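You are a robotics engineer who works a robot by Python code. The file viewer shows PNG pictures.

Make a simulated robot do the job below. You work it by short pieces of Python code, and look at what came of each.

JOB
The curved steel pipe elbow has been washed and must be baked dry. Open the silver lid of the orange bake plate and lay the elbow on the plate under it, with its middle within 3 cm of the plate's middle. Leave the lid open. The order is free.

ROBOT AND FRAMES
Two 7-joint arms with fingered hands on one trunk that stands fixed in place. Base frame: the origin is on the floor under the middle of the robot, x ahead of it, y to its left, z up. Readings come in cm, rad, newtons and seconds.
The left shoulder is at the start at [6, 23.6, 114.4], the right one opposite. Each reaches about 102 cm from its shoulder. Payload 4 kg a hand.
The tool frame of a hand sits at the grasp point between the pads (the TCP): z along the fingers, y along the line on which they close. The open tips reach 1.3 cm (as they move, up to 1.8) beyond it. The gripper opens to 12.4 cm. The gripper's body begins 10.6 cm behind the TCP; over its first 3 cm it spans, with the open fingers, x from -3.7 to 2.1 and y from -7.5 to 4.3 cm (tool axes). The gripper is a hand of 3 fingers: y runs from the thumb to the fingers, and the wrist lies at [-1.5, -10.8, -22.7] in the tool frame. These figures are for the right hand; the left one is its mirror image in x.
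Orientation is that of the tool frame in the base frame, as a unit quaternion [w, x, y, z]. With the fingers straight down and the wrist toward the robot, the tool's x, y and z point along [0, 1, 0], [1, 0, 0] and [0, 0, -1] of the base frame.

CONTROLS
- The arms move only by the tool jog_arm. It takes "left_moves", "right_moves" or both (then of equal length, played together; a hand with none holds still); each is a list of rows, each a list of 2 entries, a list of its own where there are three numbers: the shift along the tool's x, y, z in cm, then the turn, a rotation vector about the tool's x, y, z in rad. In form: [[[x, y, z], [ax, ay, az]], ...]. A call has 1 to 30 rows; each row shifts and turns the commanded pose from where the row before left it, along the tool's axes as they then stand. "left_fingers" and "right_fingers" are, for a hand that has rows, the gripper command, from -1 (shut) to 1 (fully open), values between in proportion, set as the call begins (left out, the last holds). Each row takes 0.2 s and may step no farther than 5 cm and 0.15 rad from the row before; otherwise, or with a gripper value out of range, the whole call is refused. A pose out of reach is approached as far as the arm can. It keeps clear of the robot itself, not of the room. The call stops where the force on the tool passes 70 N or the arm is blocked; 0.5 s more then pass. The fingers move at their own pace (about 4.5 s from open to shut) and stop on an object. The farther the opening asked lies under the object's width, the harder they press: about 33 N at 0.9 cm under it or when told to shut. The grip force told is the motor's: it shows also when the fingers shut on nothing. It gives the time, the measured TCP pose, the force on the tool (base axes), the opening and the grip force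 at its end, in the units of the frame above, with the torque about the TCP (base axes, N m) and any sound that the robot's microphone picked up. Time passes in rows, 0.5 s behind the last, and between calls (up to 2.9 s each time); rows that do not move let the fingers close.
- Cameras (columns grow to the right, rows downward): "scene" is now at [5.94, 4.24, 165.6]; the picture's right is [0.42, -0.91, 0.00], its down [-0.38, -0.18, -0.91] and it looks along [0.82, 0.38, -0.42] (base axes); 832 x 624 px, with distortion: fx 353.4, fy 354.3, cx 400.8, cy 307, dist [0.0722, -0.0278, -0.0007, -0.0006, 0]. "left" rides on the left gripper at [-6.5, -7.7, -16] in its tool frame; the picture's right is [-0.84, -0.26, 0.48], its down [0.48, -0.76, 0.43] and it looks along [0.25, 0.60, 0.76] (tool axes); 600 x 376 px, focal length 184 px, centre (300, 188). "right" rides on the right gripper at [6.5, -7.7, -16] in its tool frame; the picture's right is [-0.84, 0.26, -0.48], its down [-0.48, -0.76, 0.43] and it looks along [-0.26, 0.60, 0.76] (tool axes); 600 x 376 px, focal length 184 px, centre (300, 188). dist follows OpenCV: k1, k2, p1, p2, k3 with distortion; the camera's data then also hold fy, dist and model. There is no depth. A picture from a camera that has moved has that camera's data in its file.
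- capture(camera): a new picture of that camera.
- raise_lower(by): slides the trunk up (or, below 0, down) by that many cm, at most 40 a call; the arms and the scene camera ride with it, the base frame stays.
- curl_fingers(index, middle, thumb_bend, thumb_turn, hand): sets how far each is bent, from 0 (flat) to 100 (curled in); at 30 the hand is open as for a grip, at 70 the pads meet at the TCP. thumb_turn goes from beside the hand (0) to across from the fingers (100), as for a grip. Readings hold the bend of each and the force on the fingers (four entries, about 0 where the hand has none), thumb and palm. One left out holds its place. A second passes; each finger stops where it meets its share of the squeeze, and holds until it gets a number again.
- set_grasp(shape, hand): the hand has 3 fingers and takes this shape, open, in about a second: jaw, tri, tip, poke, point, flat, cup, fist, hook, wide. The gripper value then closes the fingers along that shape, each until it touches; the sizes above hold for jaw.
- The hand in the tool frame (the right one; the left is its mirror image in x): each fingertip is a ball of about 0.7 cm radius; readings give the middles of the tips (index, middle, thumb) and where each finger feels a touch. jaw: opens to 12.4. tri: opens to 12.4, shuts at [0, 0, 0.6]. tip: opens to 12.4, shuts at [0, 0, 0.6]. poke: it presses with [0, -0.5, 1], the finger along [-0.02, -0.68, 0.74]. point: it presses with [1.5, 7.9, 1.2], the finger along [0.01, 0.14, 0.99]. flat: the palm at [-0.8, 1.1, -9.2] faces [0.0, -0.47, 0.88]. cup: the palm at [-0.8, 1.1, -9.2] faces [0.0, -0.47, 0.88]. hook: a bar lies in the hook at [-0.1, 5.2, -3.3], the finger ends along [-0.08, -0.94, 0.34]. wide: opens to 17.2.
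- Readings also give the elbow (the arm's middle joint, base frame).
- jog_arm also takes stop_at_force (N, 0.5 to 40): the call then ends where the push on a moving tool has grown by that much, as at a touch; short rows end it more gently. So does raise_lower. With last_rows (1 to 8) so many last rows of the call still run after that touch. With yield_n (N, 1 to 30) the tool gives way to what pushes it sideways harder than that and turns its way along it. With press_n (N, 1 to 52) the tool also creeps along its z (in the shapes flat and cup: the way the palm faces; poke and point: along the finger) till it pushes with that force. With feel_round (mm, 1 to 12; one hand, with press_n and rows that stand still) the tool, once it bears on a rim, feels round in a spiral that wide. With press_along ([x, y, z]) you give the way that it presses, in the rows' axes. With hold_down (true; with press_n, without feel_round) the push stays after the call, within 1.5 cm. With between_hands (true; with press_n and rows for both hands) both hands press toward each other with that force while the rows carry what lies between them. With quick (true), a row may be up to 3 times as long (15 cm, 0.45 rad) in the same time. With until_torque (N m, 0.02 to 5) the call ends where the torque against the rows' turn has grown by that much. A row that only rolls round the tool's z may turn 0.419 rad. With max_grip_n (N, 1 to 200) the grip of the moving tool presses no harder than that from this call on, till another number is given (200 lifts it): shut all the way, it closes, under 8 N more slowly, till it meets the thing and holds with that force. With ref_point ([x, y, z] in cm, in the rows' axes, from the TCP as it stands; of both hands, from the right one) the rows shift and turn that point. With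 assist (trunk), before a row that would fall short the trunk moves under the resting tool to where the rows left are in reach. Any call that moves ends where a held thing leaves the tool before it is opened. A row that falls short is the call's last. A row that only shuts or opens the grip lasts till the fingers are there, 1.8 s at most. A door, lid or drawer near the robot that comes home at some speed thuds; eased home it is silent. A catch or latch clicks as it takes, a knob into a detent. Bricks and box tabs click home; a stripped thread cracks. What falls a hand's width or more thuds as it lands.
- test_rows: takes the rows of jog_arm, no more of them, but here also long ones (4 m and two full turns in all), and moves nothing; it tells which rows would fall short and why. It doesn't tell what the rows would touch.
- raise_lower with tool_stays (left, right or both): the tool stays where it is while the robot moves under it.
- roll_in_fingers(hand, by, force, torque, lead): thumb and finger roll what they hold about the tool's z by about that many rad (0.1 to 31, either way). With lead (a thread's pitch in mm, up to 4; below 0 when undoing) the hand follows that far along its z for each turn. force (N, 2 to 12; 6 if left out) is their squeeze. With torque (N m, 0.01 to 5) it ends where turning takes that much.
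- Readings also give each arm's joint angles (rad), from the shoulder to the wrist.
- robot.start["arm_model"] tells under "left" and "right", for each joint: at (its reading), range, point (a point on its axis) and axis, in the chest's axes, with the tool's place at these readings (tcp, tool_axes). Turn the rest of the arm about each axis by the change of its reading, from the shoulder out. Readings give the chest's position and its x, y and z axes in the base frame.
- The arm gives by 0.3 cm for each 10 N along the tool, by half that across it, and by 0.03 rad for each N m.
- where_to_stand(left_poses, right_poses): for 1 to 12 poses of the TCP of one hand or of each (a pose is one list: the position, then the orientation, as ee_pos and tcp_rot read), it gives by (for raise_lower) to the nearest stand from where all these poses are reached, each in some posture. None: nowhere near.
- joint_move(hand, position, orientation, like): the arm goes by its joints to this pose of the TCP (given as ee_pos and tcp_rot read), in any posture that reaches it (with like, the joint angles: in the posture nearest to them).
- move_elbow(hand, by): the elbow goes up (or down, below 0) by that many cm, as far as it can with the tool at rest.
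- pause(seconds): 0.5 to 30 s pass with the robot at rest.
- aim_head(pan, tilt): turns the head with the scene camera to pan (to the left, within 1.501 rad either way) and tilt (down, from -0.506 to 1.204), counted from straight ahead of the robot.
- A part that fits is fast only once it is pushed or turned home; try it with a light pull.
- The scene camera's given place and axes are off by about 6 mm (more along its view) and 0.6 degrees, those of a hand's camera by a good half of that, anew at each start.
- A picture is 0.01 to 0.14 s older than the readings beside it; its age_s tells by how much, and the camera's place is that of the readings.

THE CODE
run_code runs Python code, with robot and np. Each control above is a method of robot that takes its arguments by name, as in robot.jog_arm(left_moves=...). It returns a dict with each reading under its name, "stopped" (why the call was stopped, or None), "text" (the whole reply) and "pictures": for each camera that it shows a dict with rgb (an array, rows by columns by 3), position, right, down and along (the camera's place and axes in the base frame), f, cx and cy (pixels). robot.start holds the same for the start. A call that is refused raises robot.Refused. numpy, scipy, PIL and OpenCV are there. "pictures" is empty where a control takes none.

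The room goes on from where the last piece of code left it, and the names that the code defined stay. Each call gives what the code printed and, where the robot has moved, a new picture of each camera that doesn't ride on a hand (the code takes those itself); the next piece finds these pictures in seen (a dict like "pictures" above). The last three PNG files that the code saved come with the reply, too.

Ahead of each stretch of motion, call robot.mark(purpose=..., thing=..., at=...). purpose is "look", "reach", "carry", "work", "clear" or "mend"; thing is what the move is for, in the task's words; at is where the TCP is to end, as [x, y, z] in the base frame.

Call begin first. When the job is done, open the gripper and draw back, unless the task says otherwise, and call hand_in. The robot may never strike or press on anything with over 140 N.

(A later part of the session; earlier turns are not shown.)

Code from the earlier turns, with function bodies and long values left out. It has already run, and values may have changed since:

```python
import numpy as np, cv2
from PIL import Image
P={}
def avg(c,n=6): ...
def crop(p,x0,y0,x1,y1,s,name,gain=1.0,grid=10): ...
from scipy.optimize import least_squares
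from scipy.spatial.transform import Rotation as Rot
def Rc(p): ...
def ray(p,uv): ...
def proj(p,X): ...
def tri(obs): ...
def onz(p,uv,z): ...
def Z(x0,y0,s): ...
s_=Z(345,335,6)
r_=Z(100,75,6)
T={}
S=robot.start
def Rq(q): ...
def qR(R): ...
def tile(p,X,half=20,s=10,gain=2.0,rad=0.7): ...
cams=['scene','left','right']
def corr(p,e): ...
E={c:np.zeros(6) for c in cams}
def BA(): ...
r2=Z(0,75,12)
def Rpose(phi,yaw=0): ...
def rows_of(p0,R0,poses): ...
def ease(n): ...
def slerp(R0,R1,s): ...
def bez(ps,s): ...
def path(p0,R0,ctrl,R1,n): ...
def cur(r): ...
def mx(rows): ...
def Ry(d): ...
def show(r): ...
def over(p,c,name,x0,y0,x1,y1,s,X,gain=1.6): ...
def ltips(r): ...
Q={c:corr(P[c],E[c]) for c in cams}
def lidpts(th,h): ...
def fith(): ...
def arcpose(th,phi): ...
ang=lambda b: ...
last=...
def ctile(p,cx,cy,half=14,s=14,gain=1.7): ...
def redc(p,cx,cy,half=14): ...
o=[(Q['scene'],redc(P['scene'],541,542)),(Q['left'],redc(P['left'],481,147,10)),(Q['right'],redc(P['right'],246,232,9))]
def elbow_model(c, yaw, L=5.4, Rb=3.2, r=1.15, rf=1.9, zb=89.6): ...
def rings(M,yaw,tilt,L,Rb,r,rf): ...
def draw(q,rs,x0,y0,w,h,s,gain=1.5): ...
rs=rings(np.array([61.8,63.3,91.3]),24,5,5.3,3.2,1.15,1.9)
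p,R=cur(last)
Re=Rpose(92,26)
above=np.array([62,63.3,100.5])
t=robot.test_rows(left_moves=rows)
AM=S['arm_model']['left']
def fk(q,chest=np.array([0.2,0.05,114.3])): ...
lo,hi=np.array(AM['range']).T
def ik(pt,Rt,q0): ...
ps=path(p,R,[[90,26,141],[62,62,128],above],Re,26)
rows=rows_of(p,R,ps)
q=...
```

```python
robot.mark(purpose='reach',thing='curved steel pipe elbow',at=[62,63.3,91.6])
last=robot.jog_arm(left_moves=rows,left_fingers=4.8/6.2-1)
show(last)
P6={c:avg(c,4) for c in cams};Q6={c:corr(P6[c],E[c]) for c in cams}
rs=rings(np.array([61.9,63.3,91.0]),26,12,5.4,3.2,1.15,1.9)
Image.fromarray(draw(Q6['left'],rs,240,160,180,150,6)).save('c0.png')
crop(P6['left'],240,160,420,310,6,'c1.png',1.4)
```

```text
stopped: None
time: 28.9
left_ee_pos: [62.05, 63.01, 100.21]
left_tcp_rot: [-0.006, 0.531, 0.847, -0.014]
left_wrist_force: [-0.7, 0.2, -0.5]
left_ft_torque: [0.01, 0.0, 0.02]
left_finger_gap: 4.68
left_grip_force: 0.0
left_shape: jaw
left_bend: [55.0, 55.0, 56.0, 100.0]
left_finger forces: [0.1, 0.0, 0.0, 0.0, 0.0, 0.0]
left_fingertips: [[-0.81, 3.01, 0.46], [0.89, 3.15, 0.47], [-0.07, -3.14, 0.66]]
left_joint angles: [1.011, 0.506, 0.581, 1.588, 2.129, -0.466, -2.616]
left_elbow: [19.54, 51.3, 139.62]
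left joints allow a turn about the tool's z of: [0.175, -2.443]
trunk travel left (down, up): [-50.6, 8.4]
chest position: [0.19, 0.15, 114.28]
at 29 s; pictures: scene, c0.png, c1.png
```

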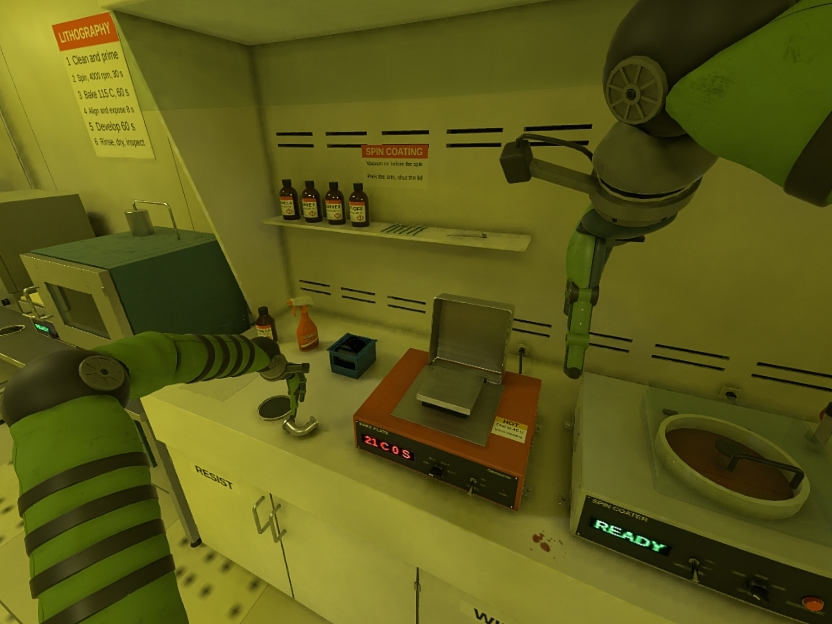

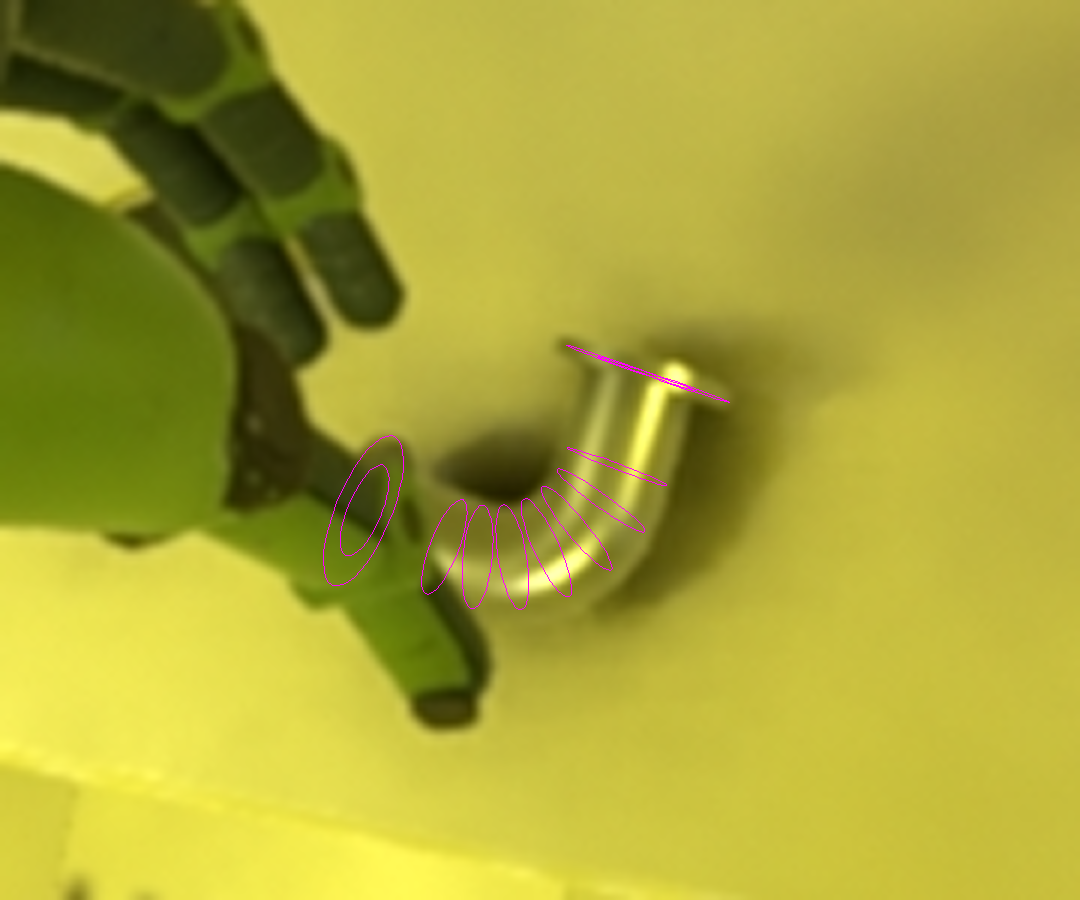

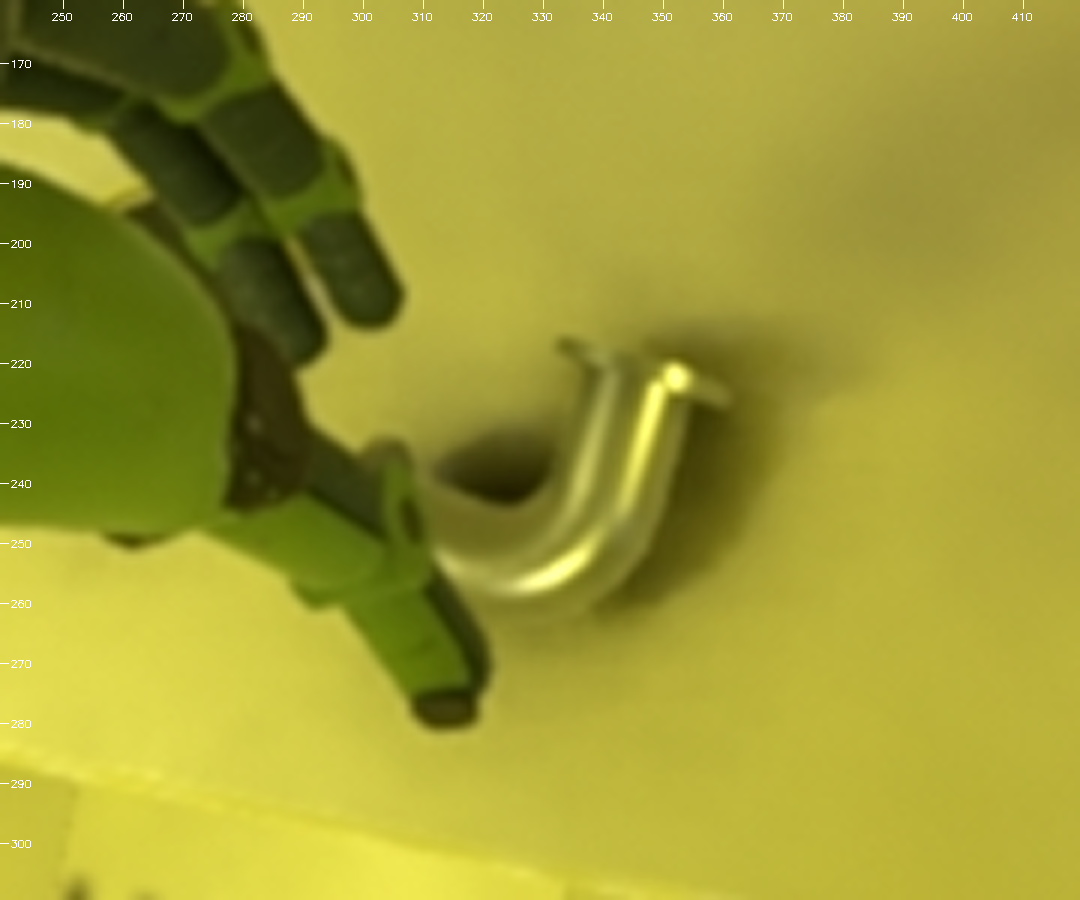

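```python
p,R=cur(last)
g=np.array([61.4,63.1,91.55])
rows=rows_of(p,R,path(p,R,[g+[0,0,4],g],Re,8))
robot.mark(purpose='reach',thing='curved steel pipe elbow',at=g.tolist())
last=robot.jog_arm(left_moves=rows)
show(last)
if last['stopped'] is None and np.linalg.norm(last['left_wrist_force'])<5 and np.linalg.norm(cur(last)[0]-g)<0.5:
    last=robot.jog_arm(left_moves=[[[0,0,0],[0,0,0]]]*3,left_fingers=-1,max_grip_n=18)
    show(last)
P7={c:avg(c,3) for c in cams};Q7={c:corr(P7[c],E[c]) for c in cams}
rs=rings(np.array([61.7,63.25,91.0]),26,12,5.4,2.7,1.25,2.0)
Image.fromarray(draw(Q7['left'],rs,220,160,180,150,6)).save('c0.png')
crop(P7['right'],0,70,120,160,9,'c1.png',1.4)
```

```text
stopped: None
time: 30.9
left_ee_pos: [61.49, 63.07, 91.77]
left_tcp_rot: [-0.008, 0.528, 0.849, -0.015]
left_wrist_force: [-0.5, 1.0, 0.8]
left_ft_torque: [-0.03, 0.04, 0.01]
left_finger_gap: 4.69
left_grip_force: 0.0
left_shape: jaw
left_bend: [55.0, 55.0, 55.0, 100.0]
left_finger forces: [0.1, 0.0, 0.1, 0.1, 0.8, 0.0]
left_fingertips: [[-0.81, 3.01, 0.46], [0.89, 3.15, 0.47], [-0.07, -3.14, 0.66]]
left_touch: [-, -, [-0.31, -1.84, -0.1]]
left_joint angles: [0.909, 0.588, 0.375, 1.634, 1.923, -0.3, -2.391]
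left_elbow: [22.47, 52.06, 137.1]
left joints allow a turn about the tool's z of: [0.349, -2.618]
trunk travel left (down, up): [-50.6, 8.4]
chest position: [0.19, 0.14, 114.27]
stopped: None
time: 32.5
left_ee_pos: [61.48, 63.1, 91.73]
left_tcp_rot: [-0.008, 0.528, 0.849, -0.016]
left_wrist_force: [-0.4, 0.1, 0.9]
left_mean force: [-0.01, -0.03, 0.49]
left_ft_torque: [-0.02, 0.0, 0.0]
left_finger_gap: 3.67
left_grip_force: 12.7
left_shape: jaw
left_bend: [61.0, 58.0, 58.0, 100.0]
left_finger forces: [6.5, 5.3, 0.1, 0.0, 10.8, 0.1]
left_fingertips: [[-0.75, 2.19, 0.37], [0.92, 2.64, 0.48], [0.13, -2.68, 0.85]]
left_touch: [[-1.07, 1.97, 0.28], [1.23, 2.22, 0.36], [-0.24, -1.68, -0.16]]
left_joint angles: [0.909, 0.59, 0.375, 1.634, 1.923, -0.302, -2.391]
left_elbow: [22.43, 52.05, 136.8]
left joints allow a turn about the tool's z of: [0.349, -2.618]
trunk travel left (down, up): [-50.6, 8.4]
chest position: [0.19, 0.15, 114.27]
at 33 s; pictures: scene, c0.png, c1.png
```

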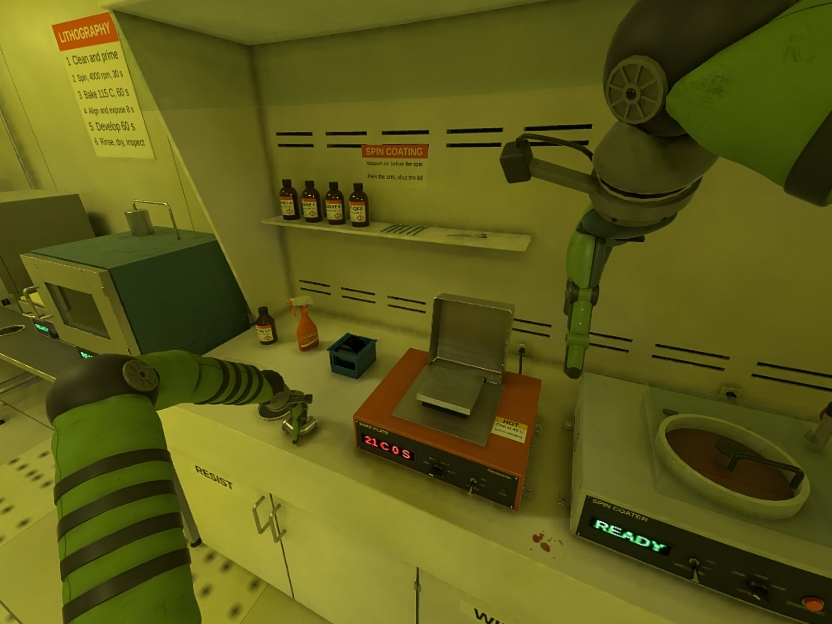

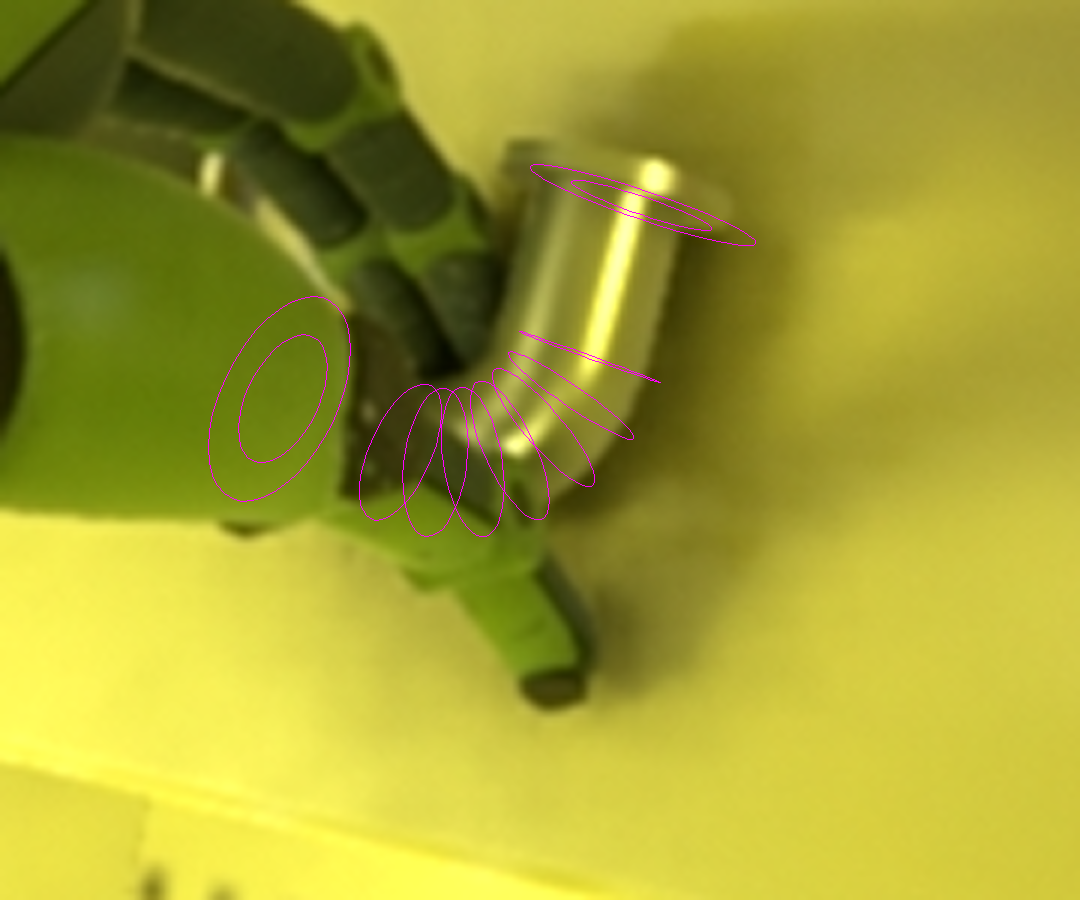

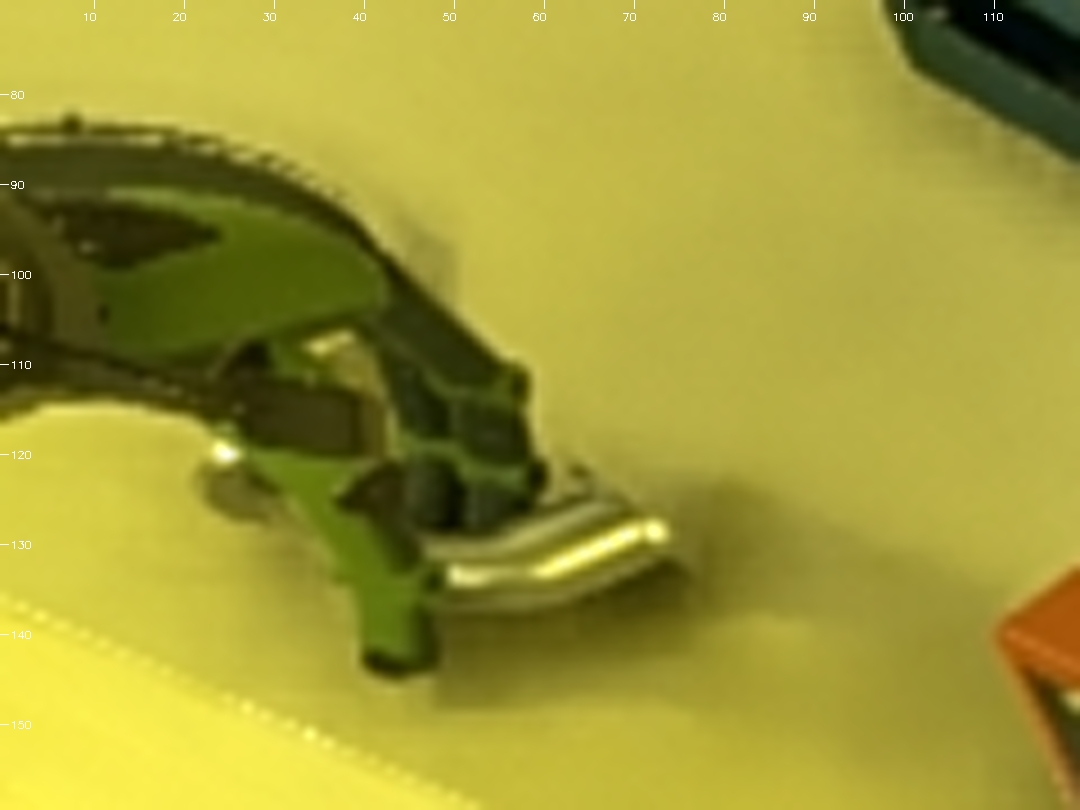

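```python
p,R=cur(last);zg=p[2]
Rp=Rpose(92,12);tgt=np.array([79.7,25.1,0])-1.1*Rp[:,1];tgt[2]=108.1
robot.mark(purpose='carry',thing='curved steel pipe elbow',at=tgt.tolist())
last=robot.jog_arm(left_moves=rows_of(p,R,path(p,R,[p+[0,0,4]],R,4)),max_grip_n=22)
show(last)
if last['stopped'] is None and abs(last['left_finger_gap']-3.6)<0.4:
    p,R=cur(last)
    rows=rows_of(p,R,path(p,R,[[62,63,114],[76,30,121],tgt+[0,0,3]],Rp,20));print(mx(rows))
    t=robot.test_rows(left_moves=rows)['text'];print(t)
    if t.startswith('every'):
        last=robot.jog_arm(left_moves=rows);show(last)
P8={c:avg(c,3) for c in cams};Q8={c:corr(P8[c],E[c]) for c in cams}
X=np.array([[79.7+a,25.1+b,106.2] for a in(-7,7) for b in(-7,7)]+[[79.7,25.1,106.2]]+[T[k] for k in ['plFL','plFR','plBR','boxFR','boxBR']])
over(P8['left'],'left','c0.png',180,80,520,376,3.5,X)
over(P8['right'],'right','c1.png',130,40,310,210,6,X)
```

```text
stopped: stopped in row 4 (left hand): the held thing left the tool; the commanded pose is now the measured one
time: 33.8
left_ee_pos: [61.56, 63.06, 95.64]
left_tcp_rot: [-0.008, 0.528, 0.849, -0.016]
left_wrist_force: [-1.3, -0.7, -0.4]
left_ft_torque: [-0.03, -0.03, -0.02]
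left_finger_gap: 0.73
left_grip_force: 0.1
left_shape: jaw
left_bend: [70.0, 68.0, 72.0, 100.0]
left_finger forces: [0.0, 0.1, 0.2, 0.1, 0.0, 0.1]
left_fingertips: [[-0.72, 1.03, 0.34], [0.93, 1.26, 0.25], [0.12, -0.35, 0.75]]
left_joint angles: [0.965, 0.543, 0.476, 1.623, 2.025, -0.375, -2.503]
left_elbow: [20.74, 51.66, 138.16]
left joints allow a turn about the tool's z of: [0.175, -2.618]
trunk travel left (down, up): [-50.6, 8.4]
chest position: [0.19, 0.15, 114.27]
stopped in row 4 (left hand): the held thing left the tool; the commanded pose is now the measured one
at 34 s; pictures: scene, c0.png, c1.png
```

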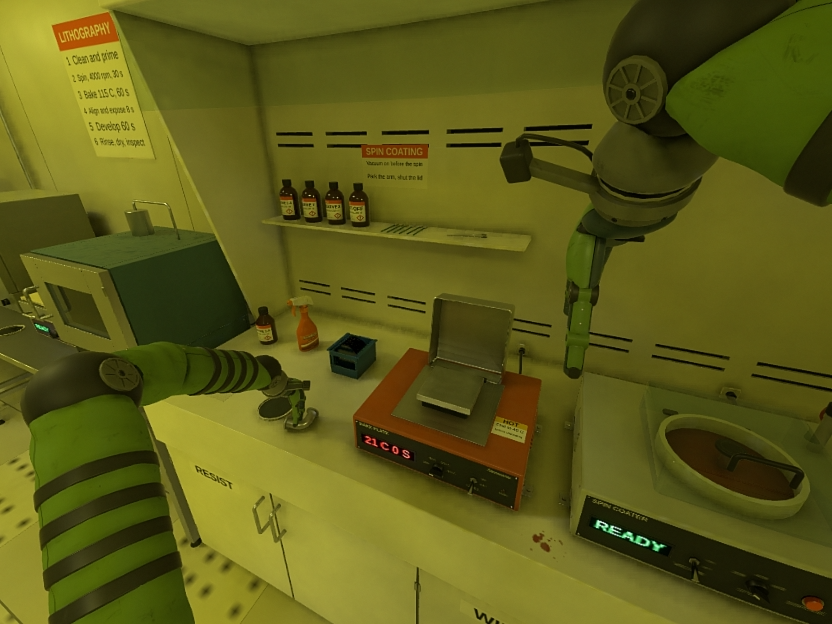

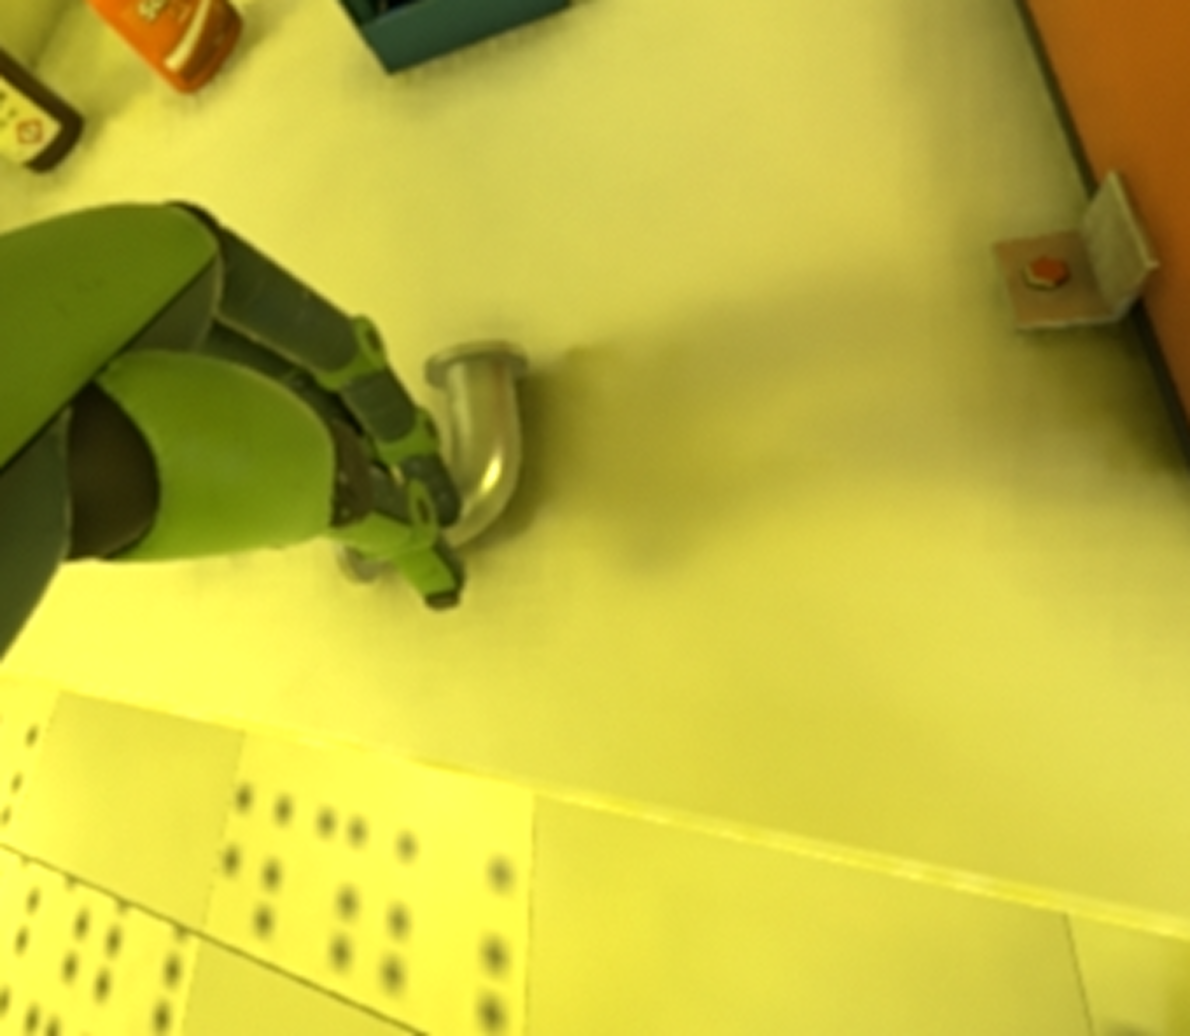

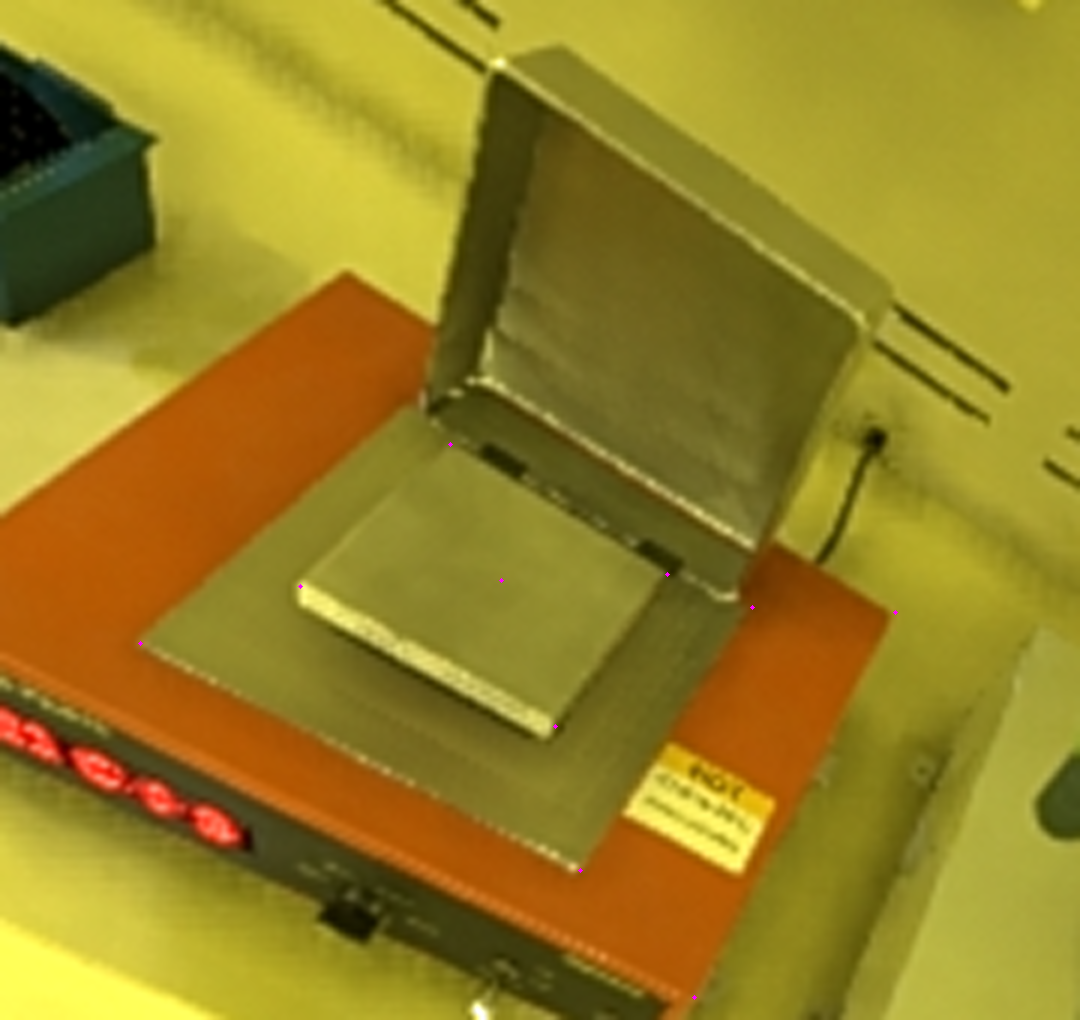

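```python
P8={c:avg(c,6) for c in cams};Q8={c:corr(P8[c],E[c]) for c in cams}
crop(P8['left'],220,150,380,280,7,'c0.png',1.4)
crop(P8['right'],0,80,100,160,11,'c1.png',1.5)
crop(P8['scene'],250,385,340,450,12,'c2.png',1.6)
```

```text
at 34 s; pictures: c0.png, c1.png, c2.png
```

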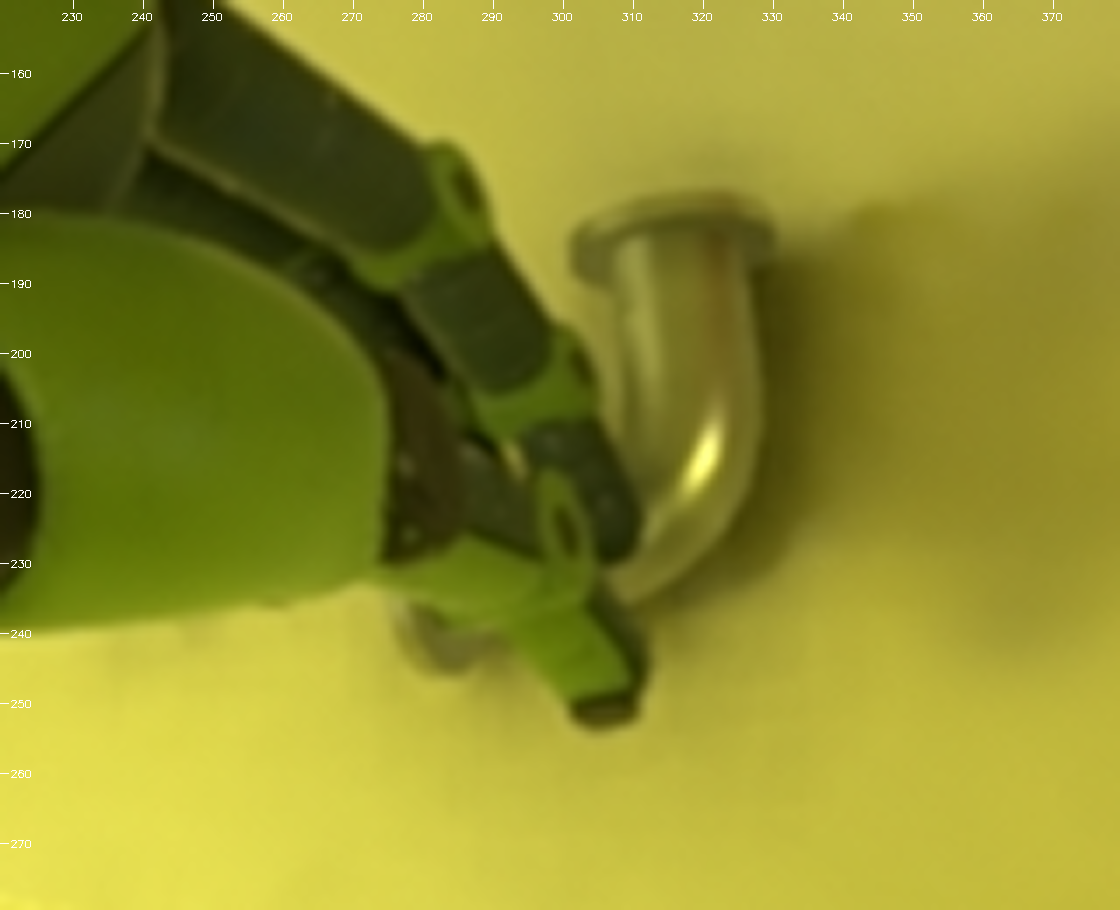

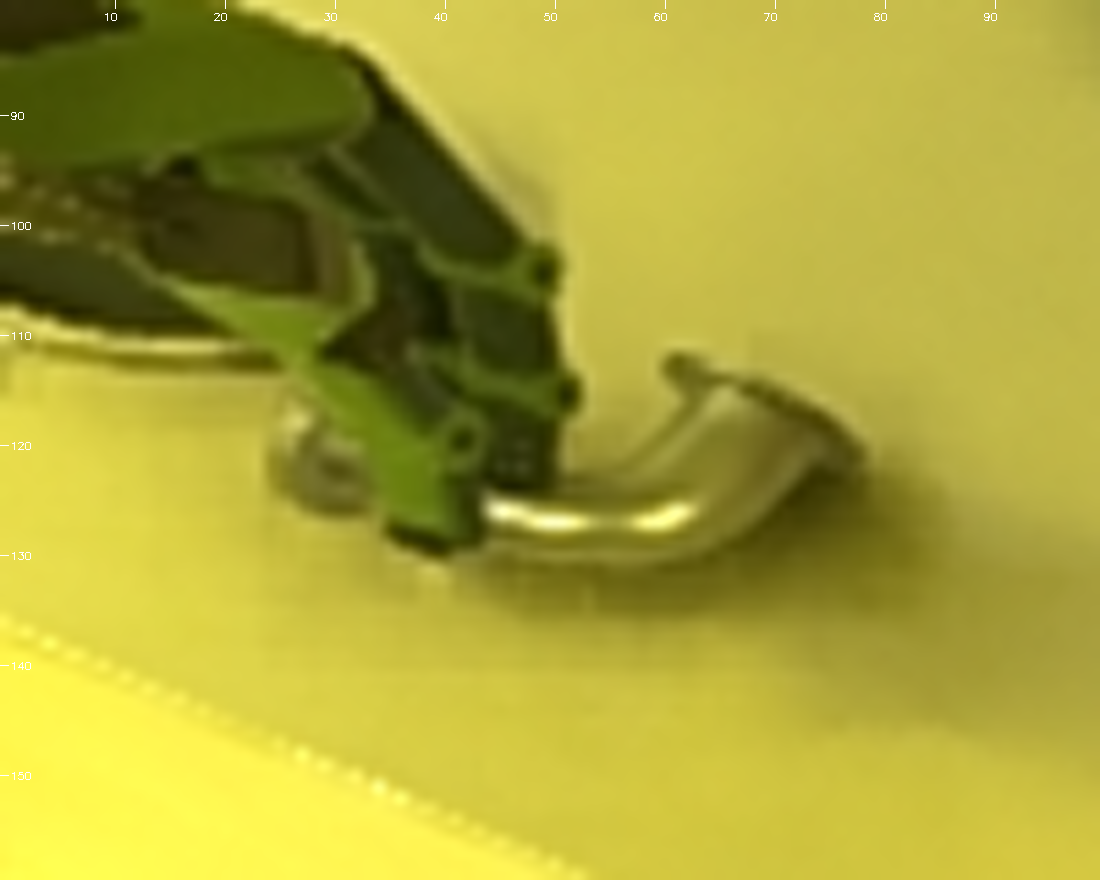

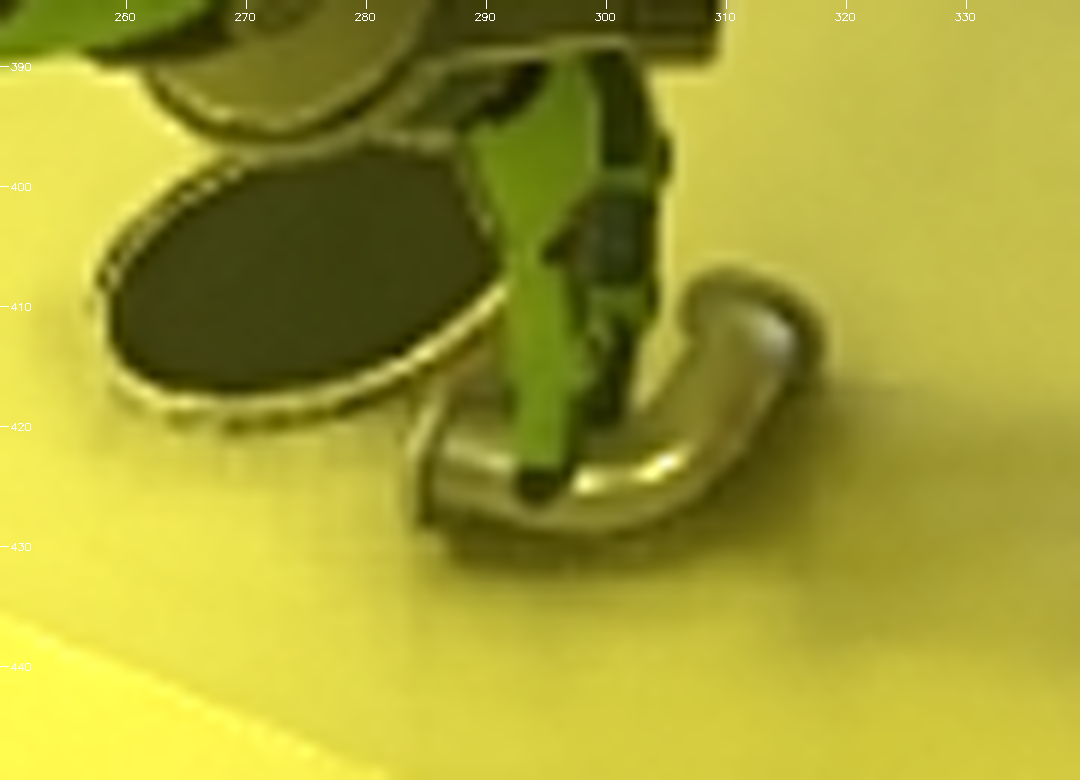

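```python
def three(Qs,rs,name,lx=250,ly=160):
    Image.fromarray(np.vstack([np.hstack([draw(Qs['scene'],rs,270,398,60,40,11),draw(Qs['right'],rs,20,102,60,40,11)]),draw(Qs['left'],rs,lx-20,ly,165,100,8)])).save(name)
rs=rings(np.array([64.6,63.9,91.05]),53,14,5.6,2.7,1.25,2.0)
three(Q8,rs,'c0.png')
robot.mark(purpose='mend',thing='curved steel pipe elbow',at=[63,62,91.5])
last=robot.curl_fingers(index=34,middle=34,thumb_bend=80,hand='left')
show(last)
P9={c:avg(c,4) for c in cams};Q9={c:corr(P9[c],E[c]) for c in cams}
over(P9['left'],'left','c1.png',200,120,380,280,6,ltips(last))
over(P9['right'],'right','c2.png',0,70,100,150,11,ltips(last))
```

```text
stopped: None
time: 35.4
left_ee_pos: [61.56, 63.07, 95.63]
left_tcp_rot: [-0.008, 0.528, 0.849, -0.016]
left_wrist_force: [0.3, 0.5, -0.5]
left_mean force: [-0.04, 0.09, -0.07]
left_ft_torque: [0.0, -0.05, 0.0]
left_finger_gap: 2.44
left_grip_force: 0.0
left_shape: fingers
left_bend: [38.0, 39.0, 79.0, 100.0]
left_finger forces: [0.1, 0.0, 0.1, 0.0, 0.0, 0.0]
left_fingertips: [[-0.78, 5.55, 0.6], [0.87, 5.39, 0.67], [-0.32, 1.68, 0.42]]
left_joint angles: [0.965, 0.543, 0.476, 1.625, 2.023, -0.375, -2.503]
left_elbow: [20.74, 51.66, 138.16]
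trunk travel left (down, up): [-50.6, 8.4]
chest position: [0.19, 0.15, 114.27]
at 35 s; pictures: scene, c0.png, c1.png, c2.png
```

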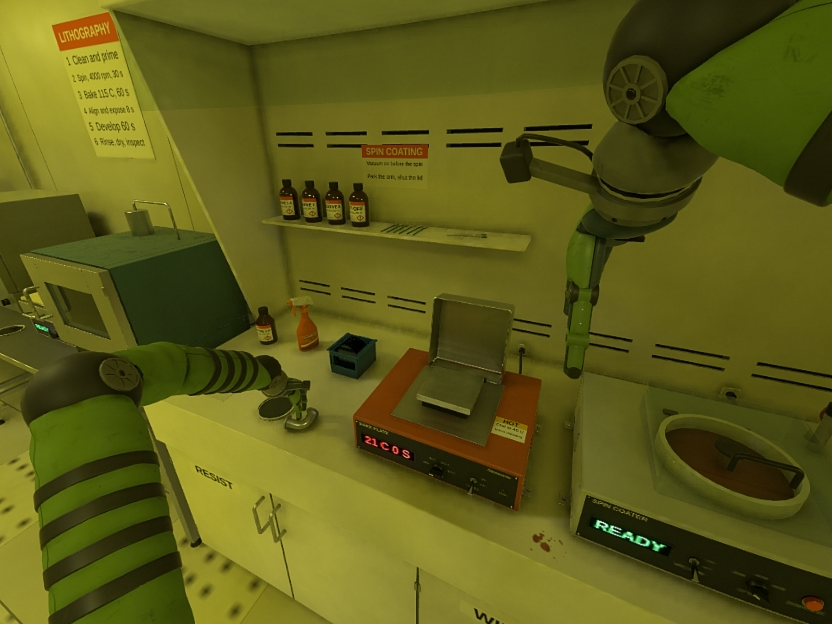

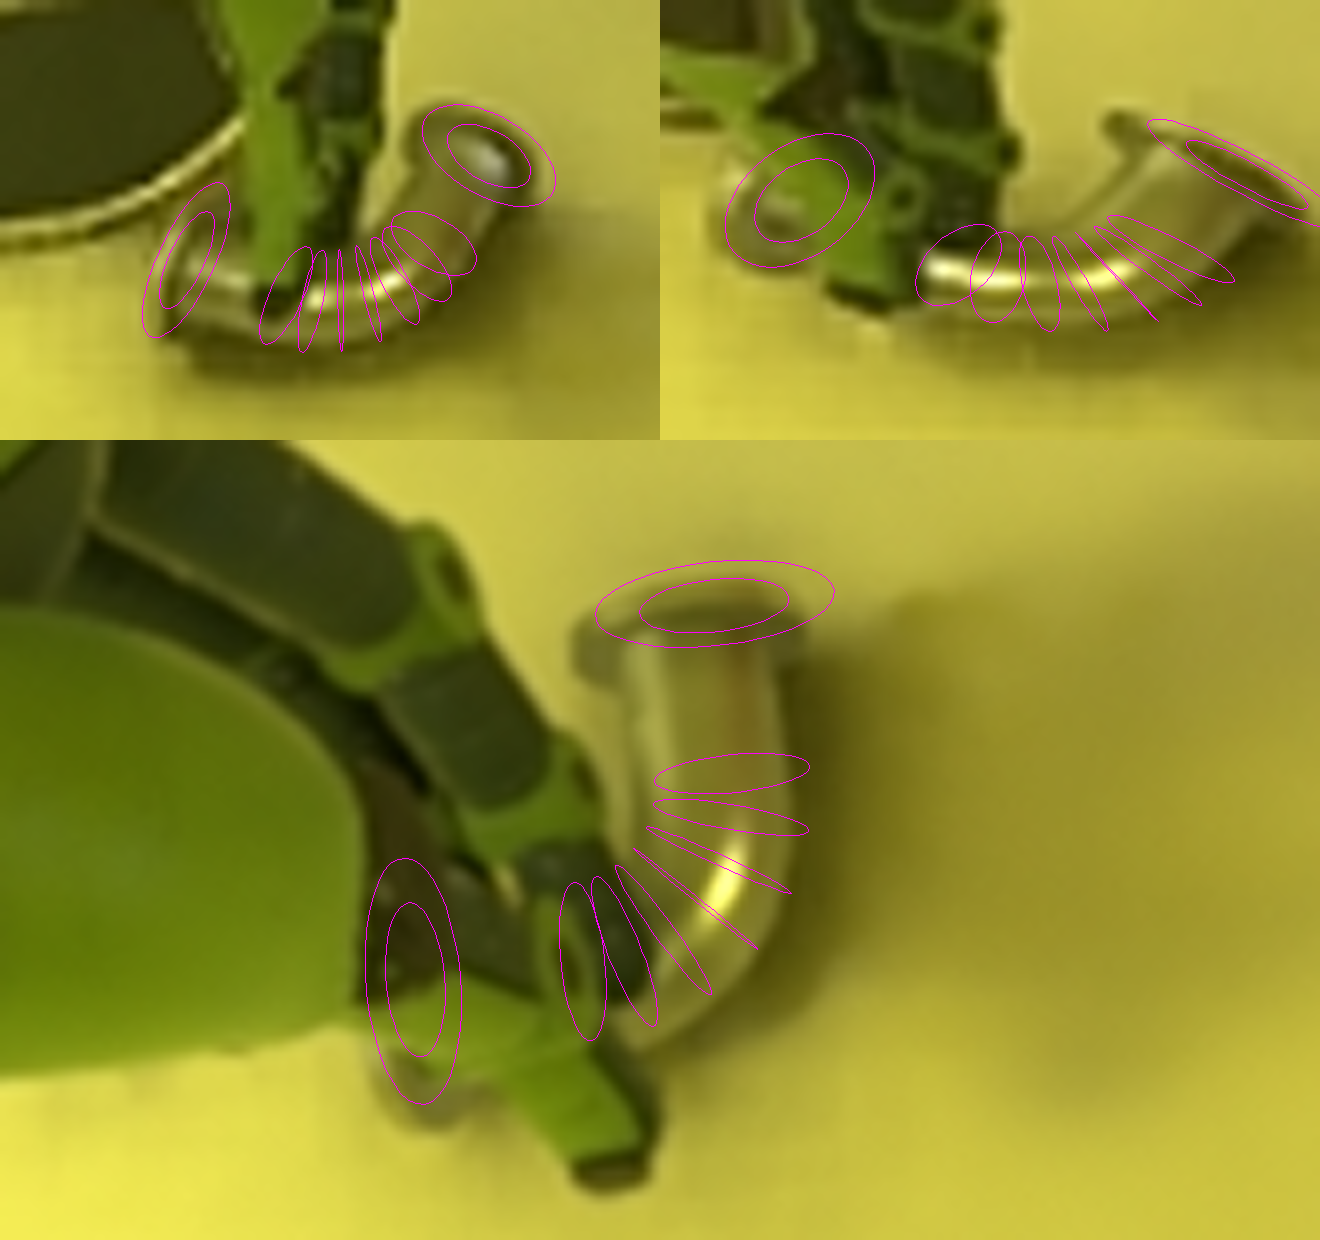

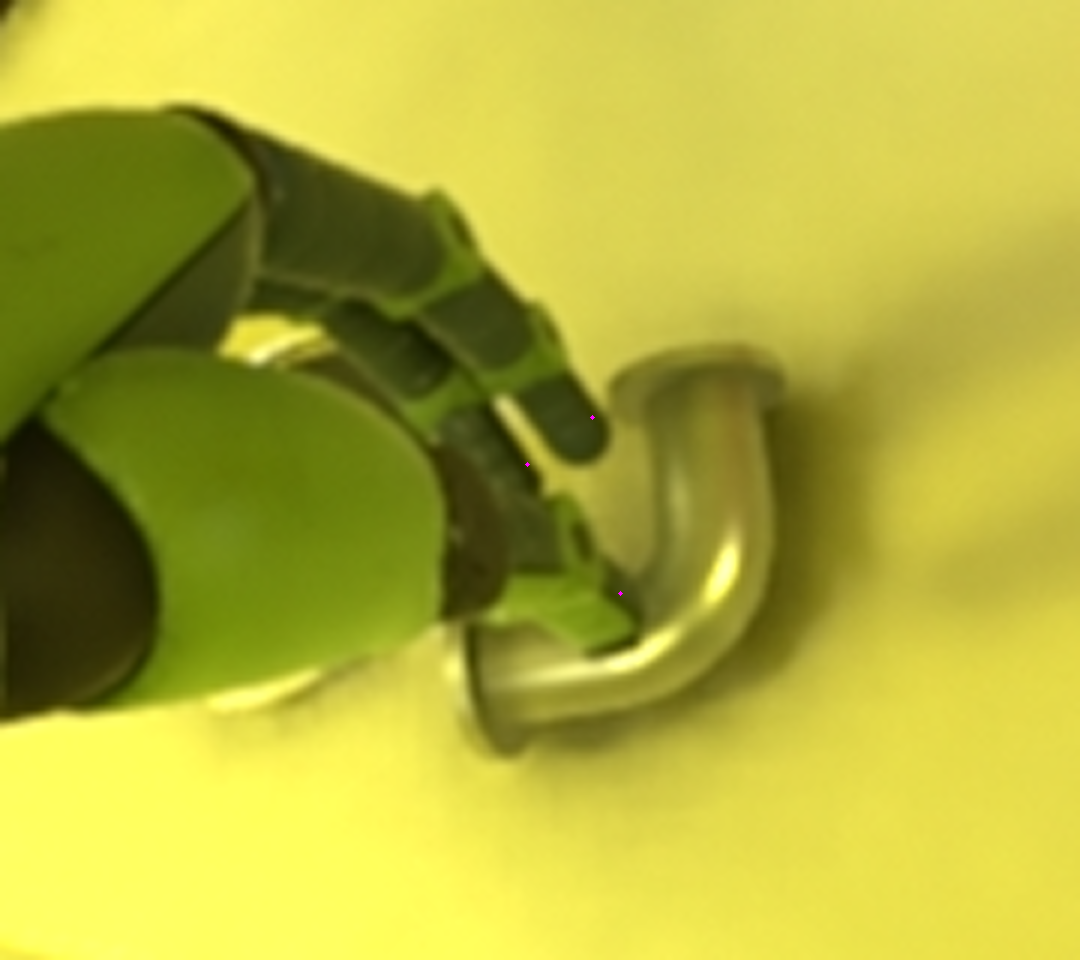

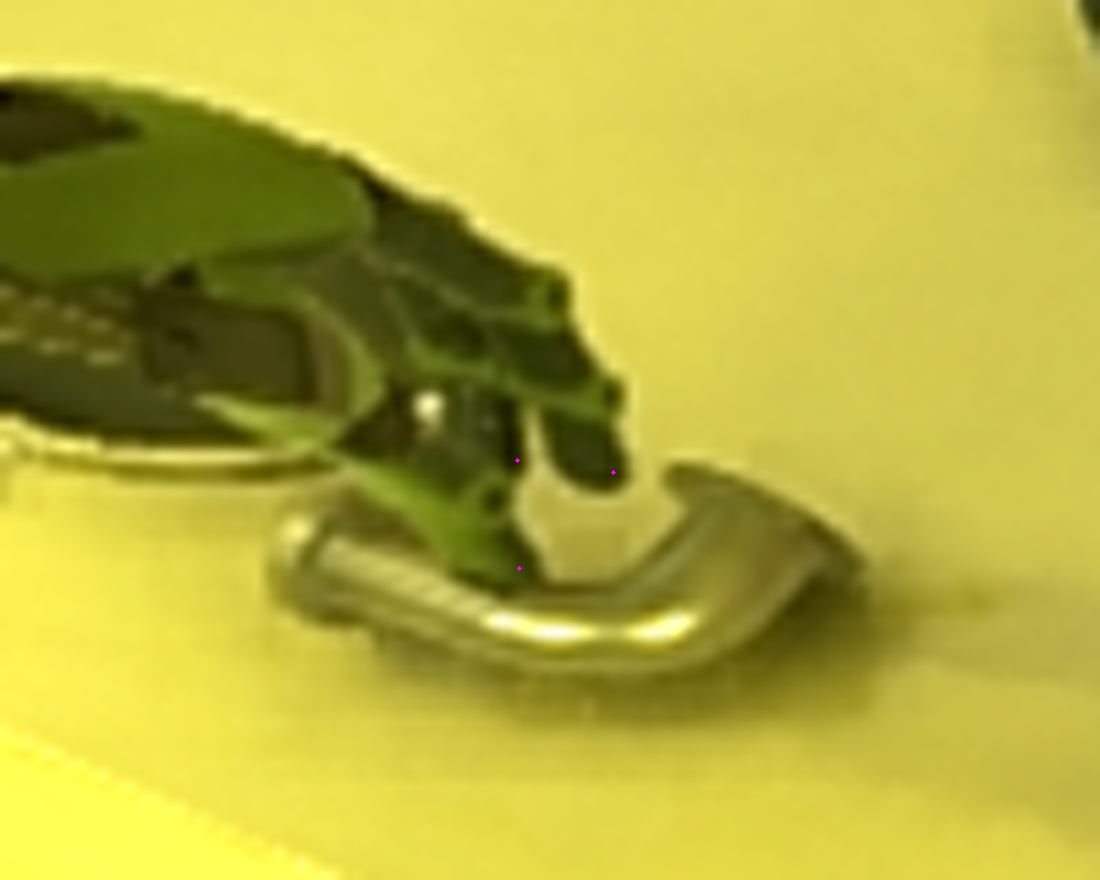

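```python
p,R=cur(last)
l9=Z(200,120,6);r9=Z(0,70,11);l8=Z(220,150,7);r8=Z(0,80,11);s8=Z(250,385,12)
for n,a,b in [('thIP',(578,540),(492,497)),('DIP',(548,335),(610,393)),('PIP',(452,228),(553,293)),('idx',(579,433),(594,462))]:
    X,e=tri([(Q9['left'],l9(*a)),(Q9['right'],r9(*b))]);print(n,(R.T@(X-p)).round(2),e)
for n,a,b in [('thIP',(566,522),(463,438)),('DIP',(580,362),(566,393)),('PIP',(465,190),(543,268))]:
    X,e=tri([(Q8['left'],l8(*a)),(Q8['right'],r8(*b))]);print('before',n,(R.T@(X-p)).round(2),e)
tube=[(Q9['left'],l9(*u)) for u in [(648,440),(652,500),(648,560),(764,420),(775,510),(762,600),(715,670),(650,711),(560,731),(520,622)]]+[(Q9['right'],r9(*u)) for u in [(680,520),(620,582),(570,588),(800,580),(740,640),(640,673),(540,670),(450,640),(380,612)]]
fl=[(Q9['left'],l9(*u),0) for u in [(608,390),(786,380),(700,344),(640,428)]]+[(Q9['left'],l9(*u),1) for u in [(505,757),(447,660)]]+[(Q9['right'],r9(*u),0) for u in [(664,474),(866,572),(760,484)]]+[(Q9['right'],r9(*u),1) for u in [(266,575),(330,624),(300,515)]]+[(Q8['scene'],s8(*u),0) for u in [(681,305),(735,266),(824,345)]]+[(Q8['scene'],s8(*u),1) for u in [(408,470),(428,528)]]
def res(x):
    M=x[:3];yaw,tilt,L,Rb,r,rf=x[3:]
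    Rm=Rot.from_euler('z',yaw,degrees=True).as_matrix()@Ry(-tilt)
    cl,tg=elbow_model(None,0,L,Rb)
    dense=np.vstack([np.linspace(a,b,40) for a,b in zip(cl,cl[1:])])@Rm.T+M
    out=[]
    for q,uv in tube:
        o,v=ray(q,uv);d=np.linalg.norm(np.cross(dense-o,v),axis=1).min();out.append(d-r)
    t=np.linspace(0,2*np.pi,300)[:,None]
    for q,uv,k in fl:
        c,g=(cl[0],tg[0]) if k==0 else (cl[-1],tg[-1]);n=np.cross(g,[0,0,1.])
        ring=(c+(rf-.2)*(np.cos(t)*n+np.sin(t)*np.array([0,0,1.])))@Rm.T+M
        o,v=ray(q,uv);out.append(np.linalg.norm(np.cross(ring-o,v),axis=1).min()-.22)
    out.append(((cl[0]@Rm.T)[2]-rf*.985+r)*1.0)
    return out
s=least_squares(res,[64.3,63.9,91.05,55,14,5.4,2.9,1.2,1.8],diff_step=1e-4);ex=s.x;print(ex.round(2),np.round(s.fun,2))
rs=rings(ex[:3],*ex[3:]);three(Q9,rs,'c0.png')
print('dish edge',[onz(Q['right'],r2(*u),90.8).round(1) for u in [(545,300),(470,395),(350,435),(200,447),(50,420)]])
```

```text
thIP [-1.28  0.94 -3.01] [array([ 0.3, -1. ]), array([-0.4,  0.2])]
DIP [-0.95  6.74 -0.97] [array([-0.7, -0.7]), array([0.1, 0.4])]
PIP [-1.09  6.86 -4.21] [array([-0.4, -0.1]), array([0.2, 0.1])]
idx [-0.51  5.39  0.37] [array([-0.3, -1.3]), array([-0.3,  0.5])]
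before thIP [-1.04 -0.31 -2.48] [array([ 0.1, -0.2]), array([-0.1,  0. ])]
before DIP [-1.54  2.4  -1.5 ] [array([ 0. , -0.8]), array([-0.2,  0.2])]
before PIP [-1.35  4.52 -3.51] [array([-0.8, -0.8]), array([0.2, 0.4])]
[63.95 63.37 92.26 57.04 12.08  5.17  2.46  1.15  1.86] [ 0.09  0.19  0.08  0.04 -0.05 -0.03  0.03  0.16  0.22 -0.26 -0.02 -0.09
 -0.03  0.04 -0.   -0.06 -0.05 -0.15 -0.23  0.07 -0.01 -0.07  0.16 -0.18
  0.04 -0.    0.15  0.15  0.07 -0.15  0.05 -0.12 -0.04  0.08 -0.16  0.17
 -0.13]
dish edge [array([71.3, 73. , 90.8]), array([68. , 71.7, 90.8]), array([65.7, 72. , 90.8]), array([63.8, 73.2, 90.8]), array([62.8, 75.1, 90.8])]
at 35 s; pictures: c0.png
```

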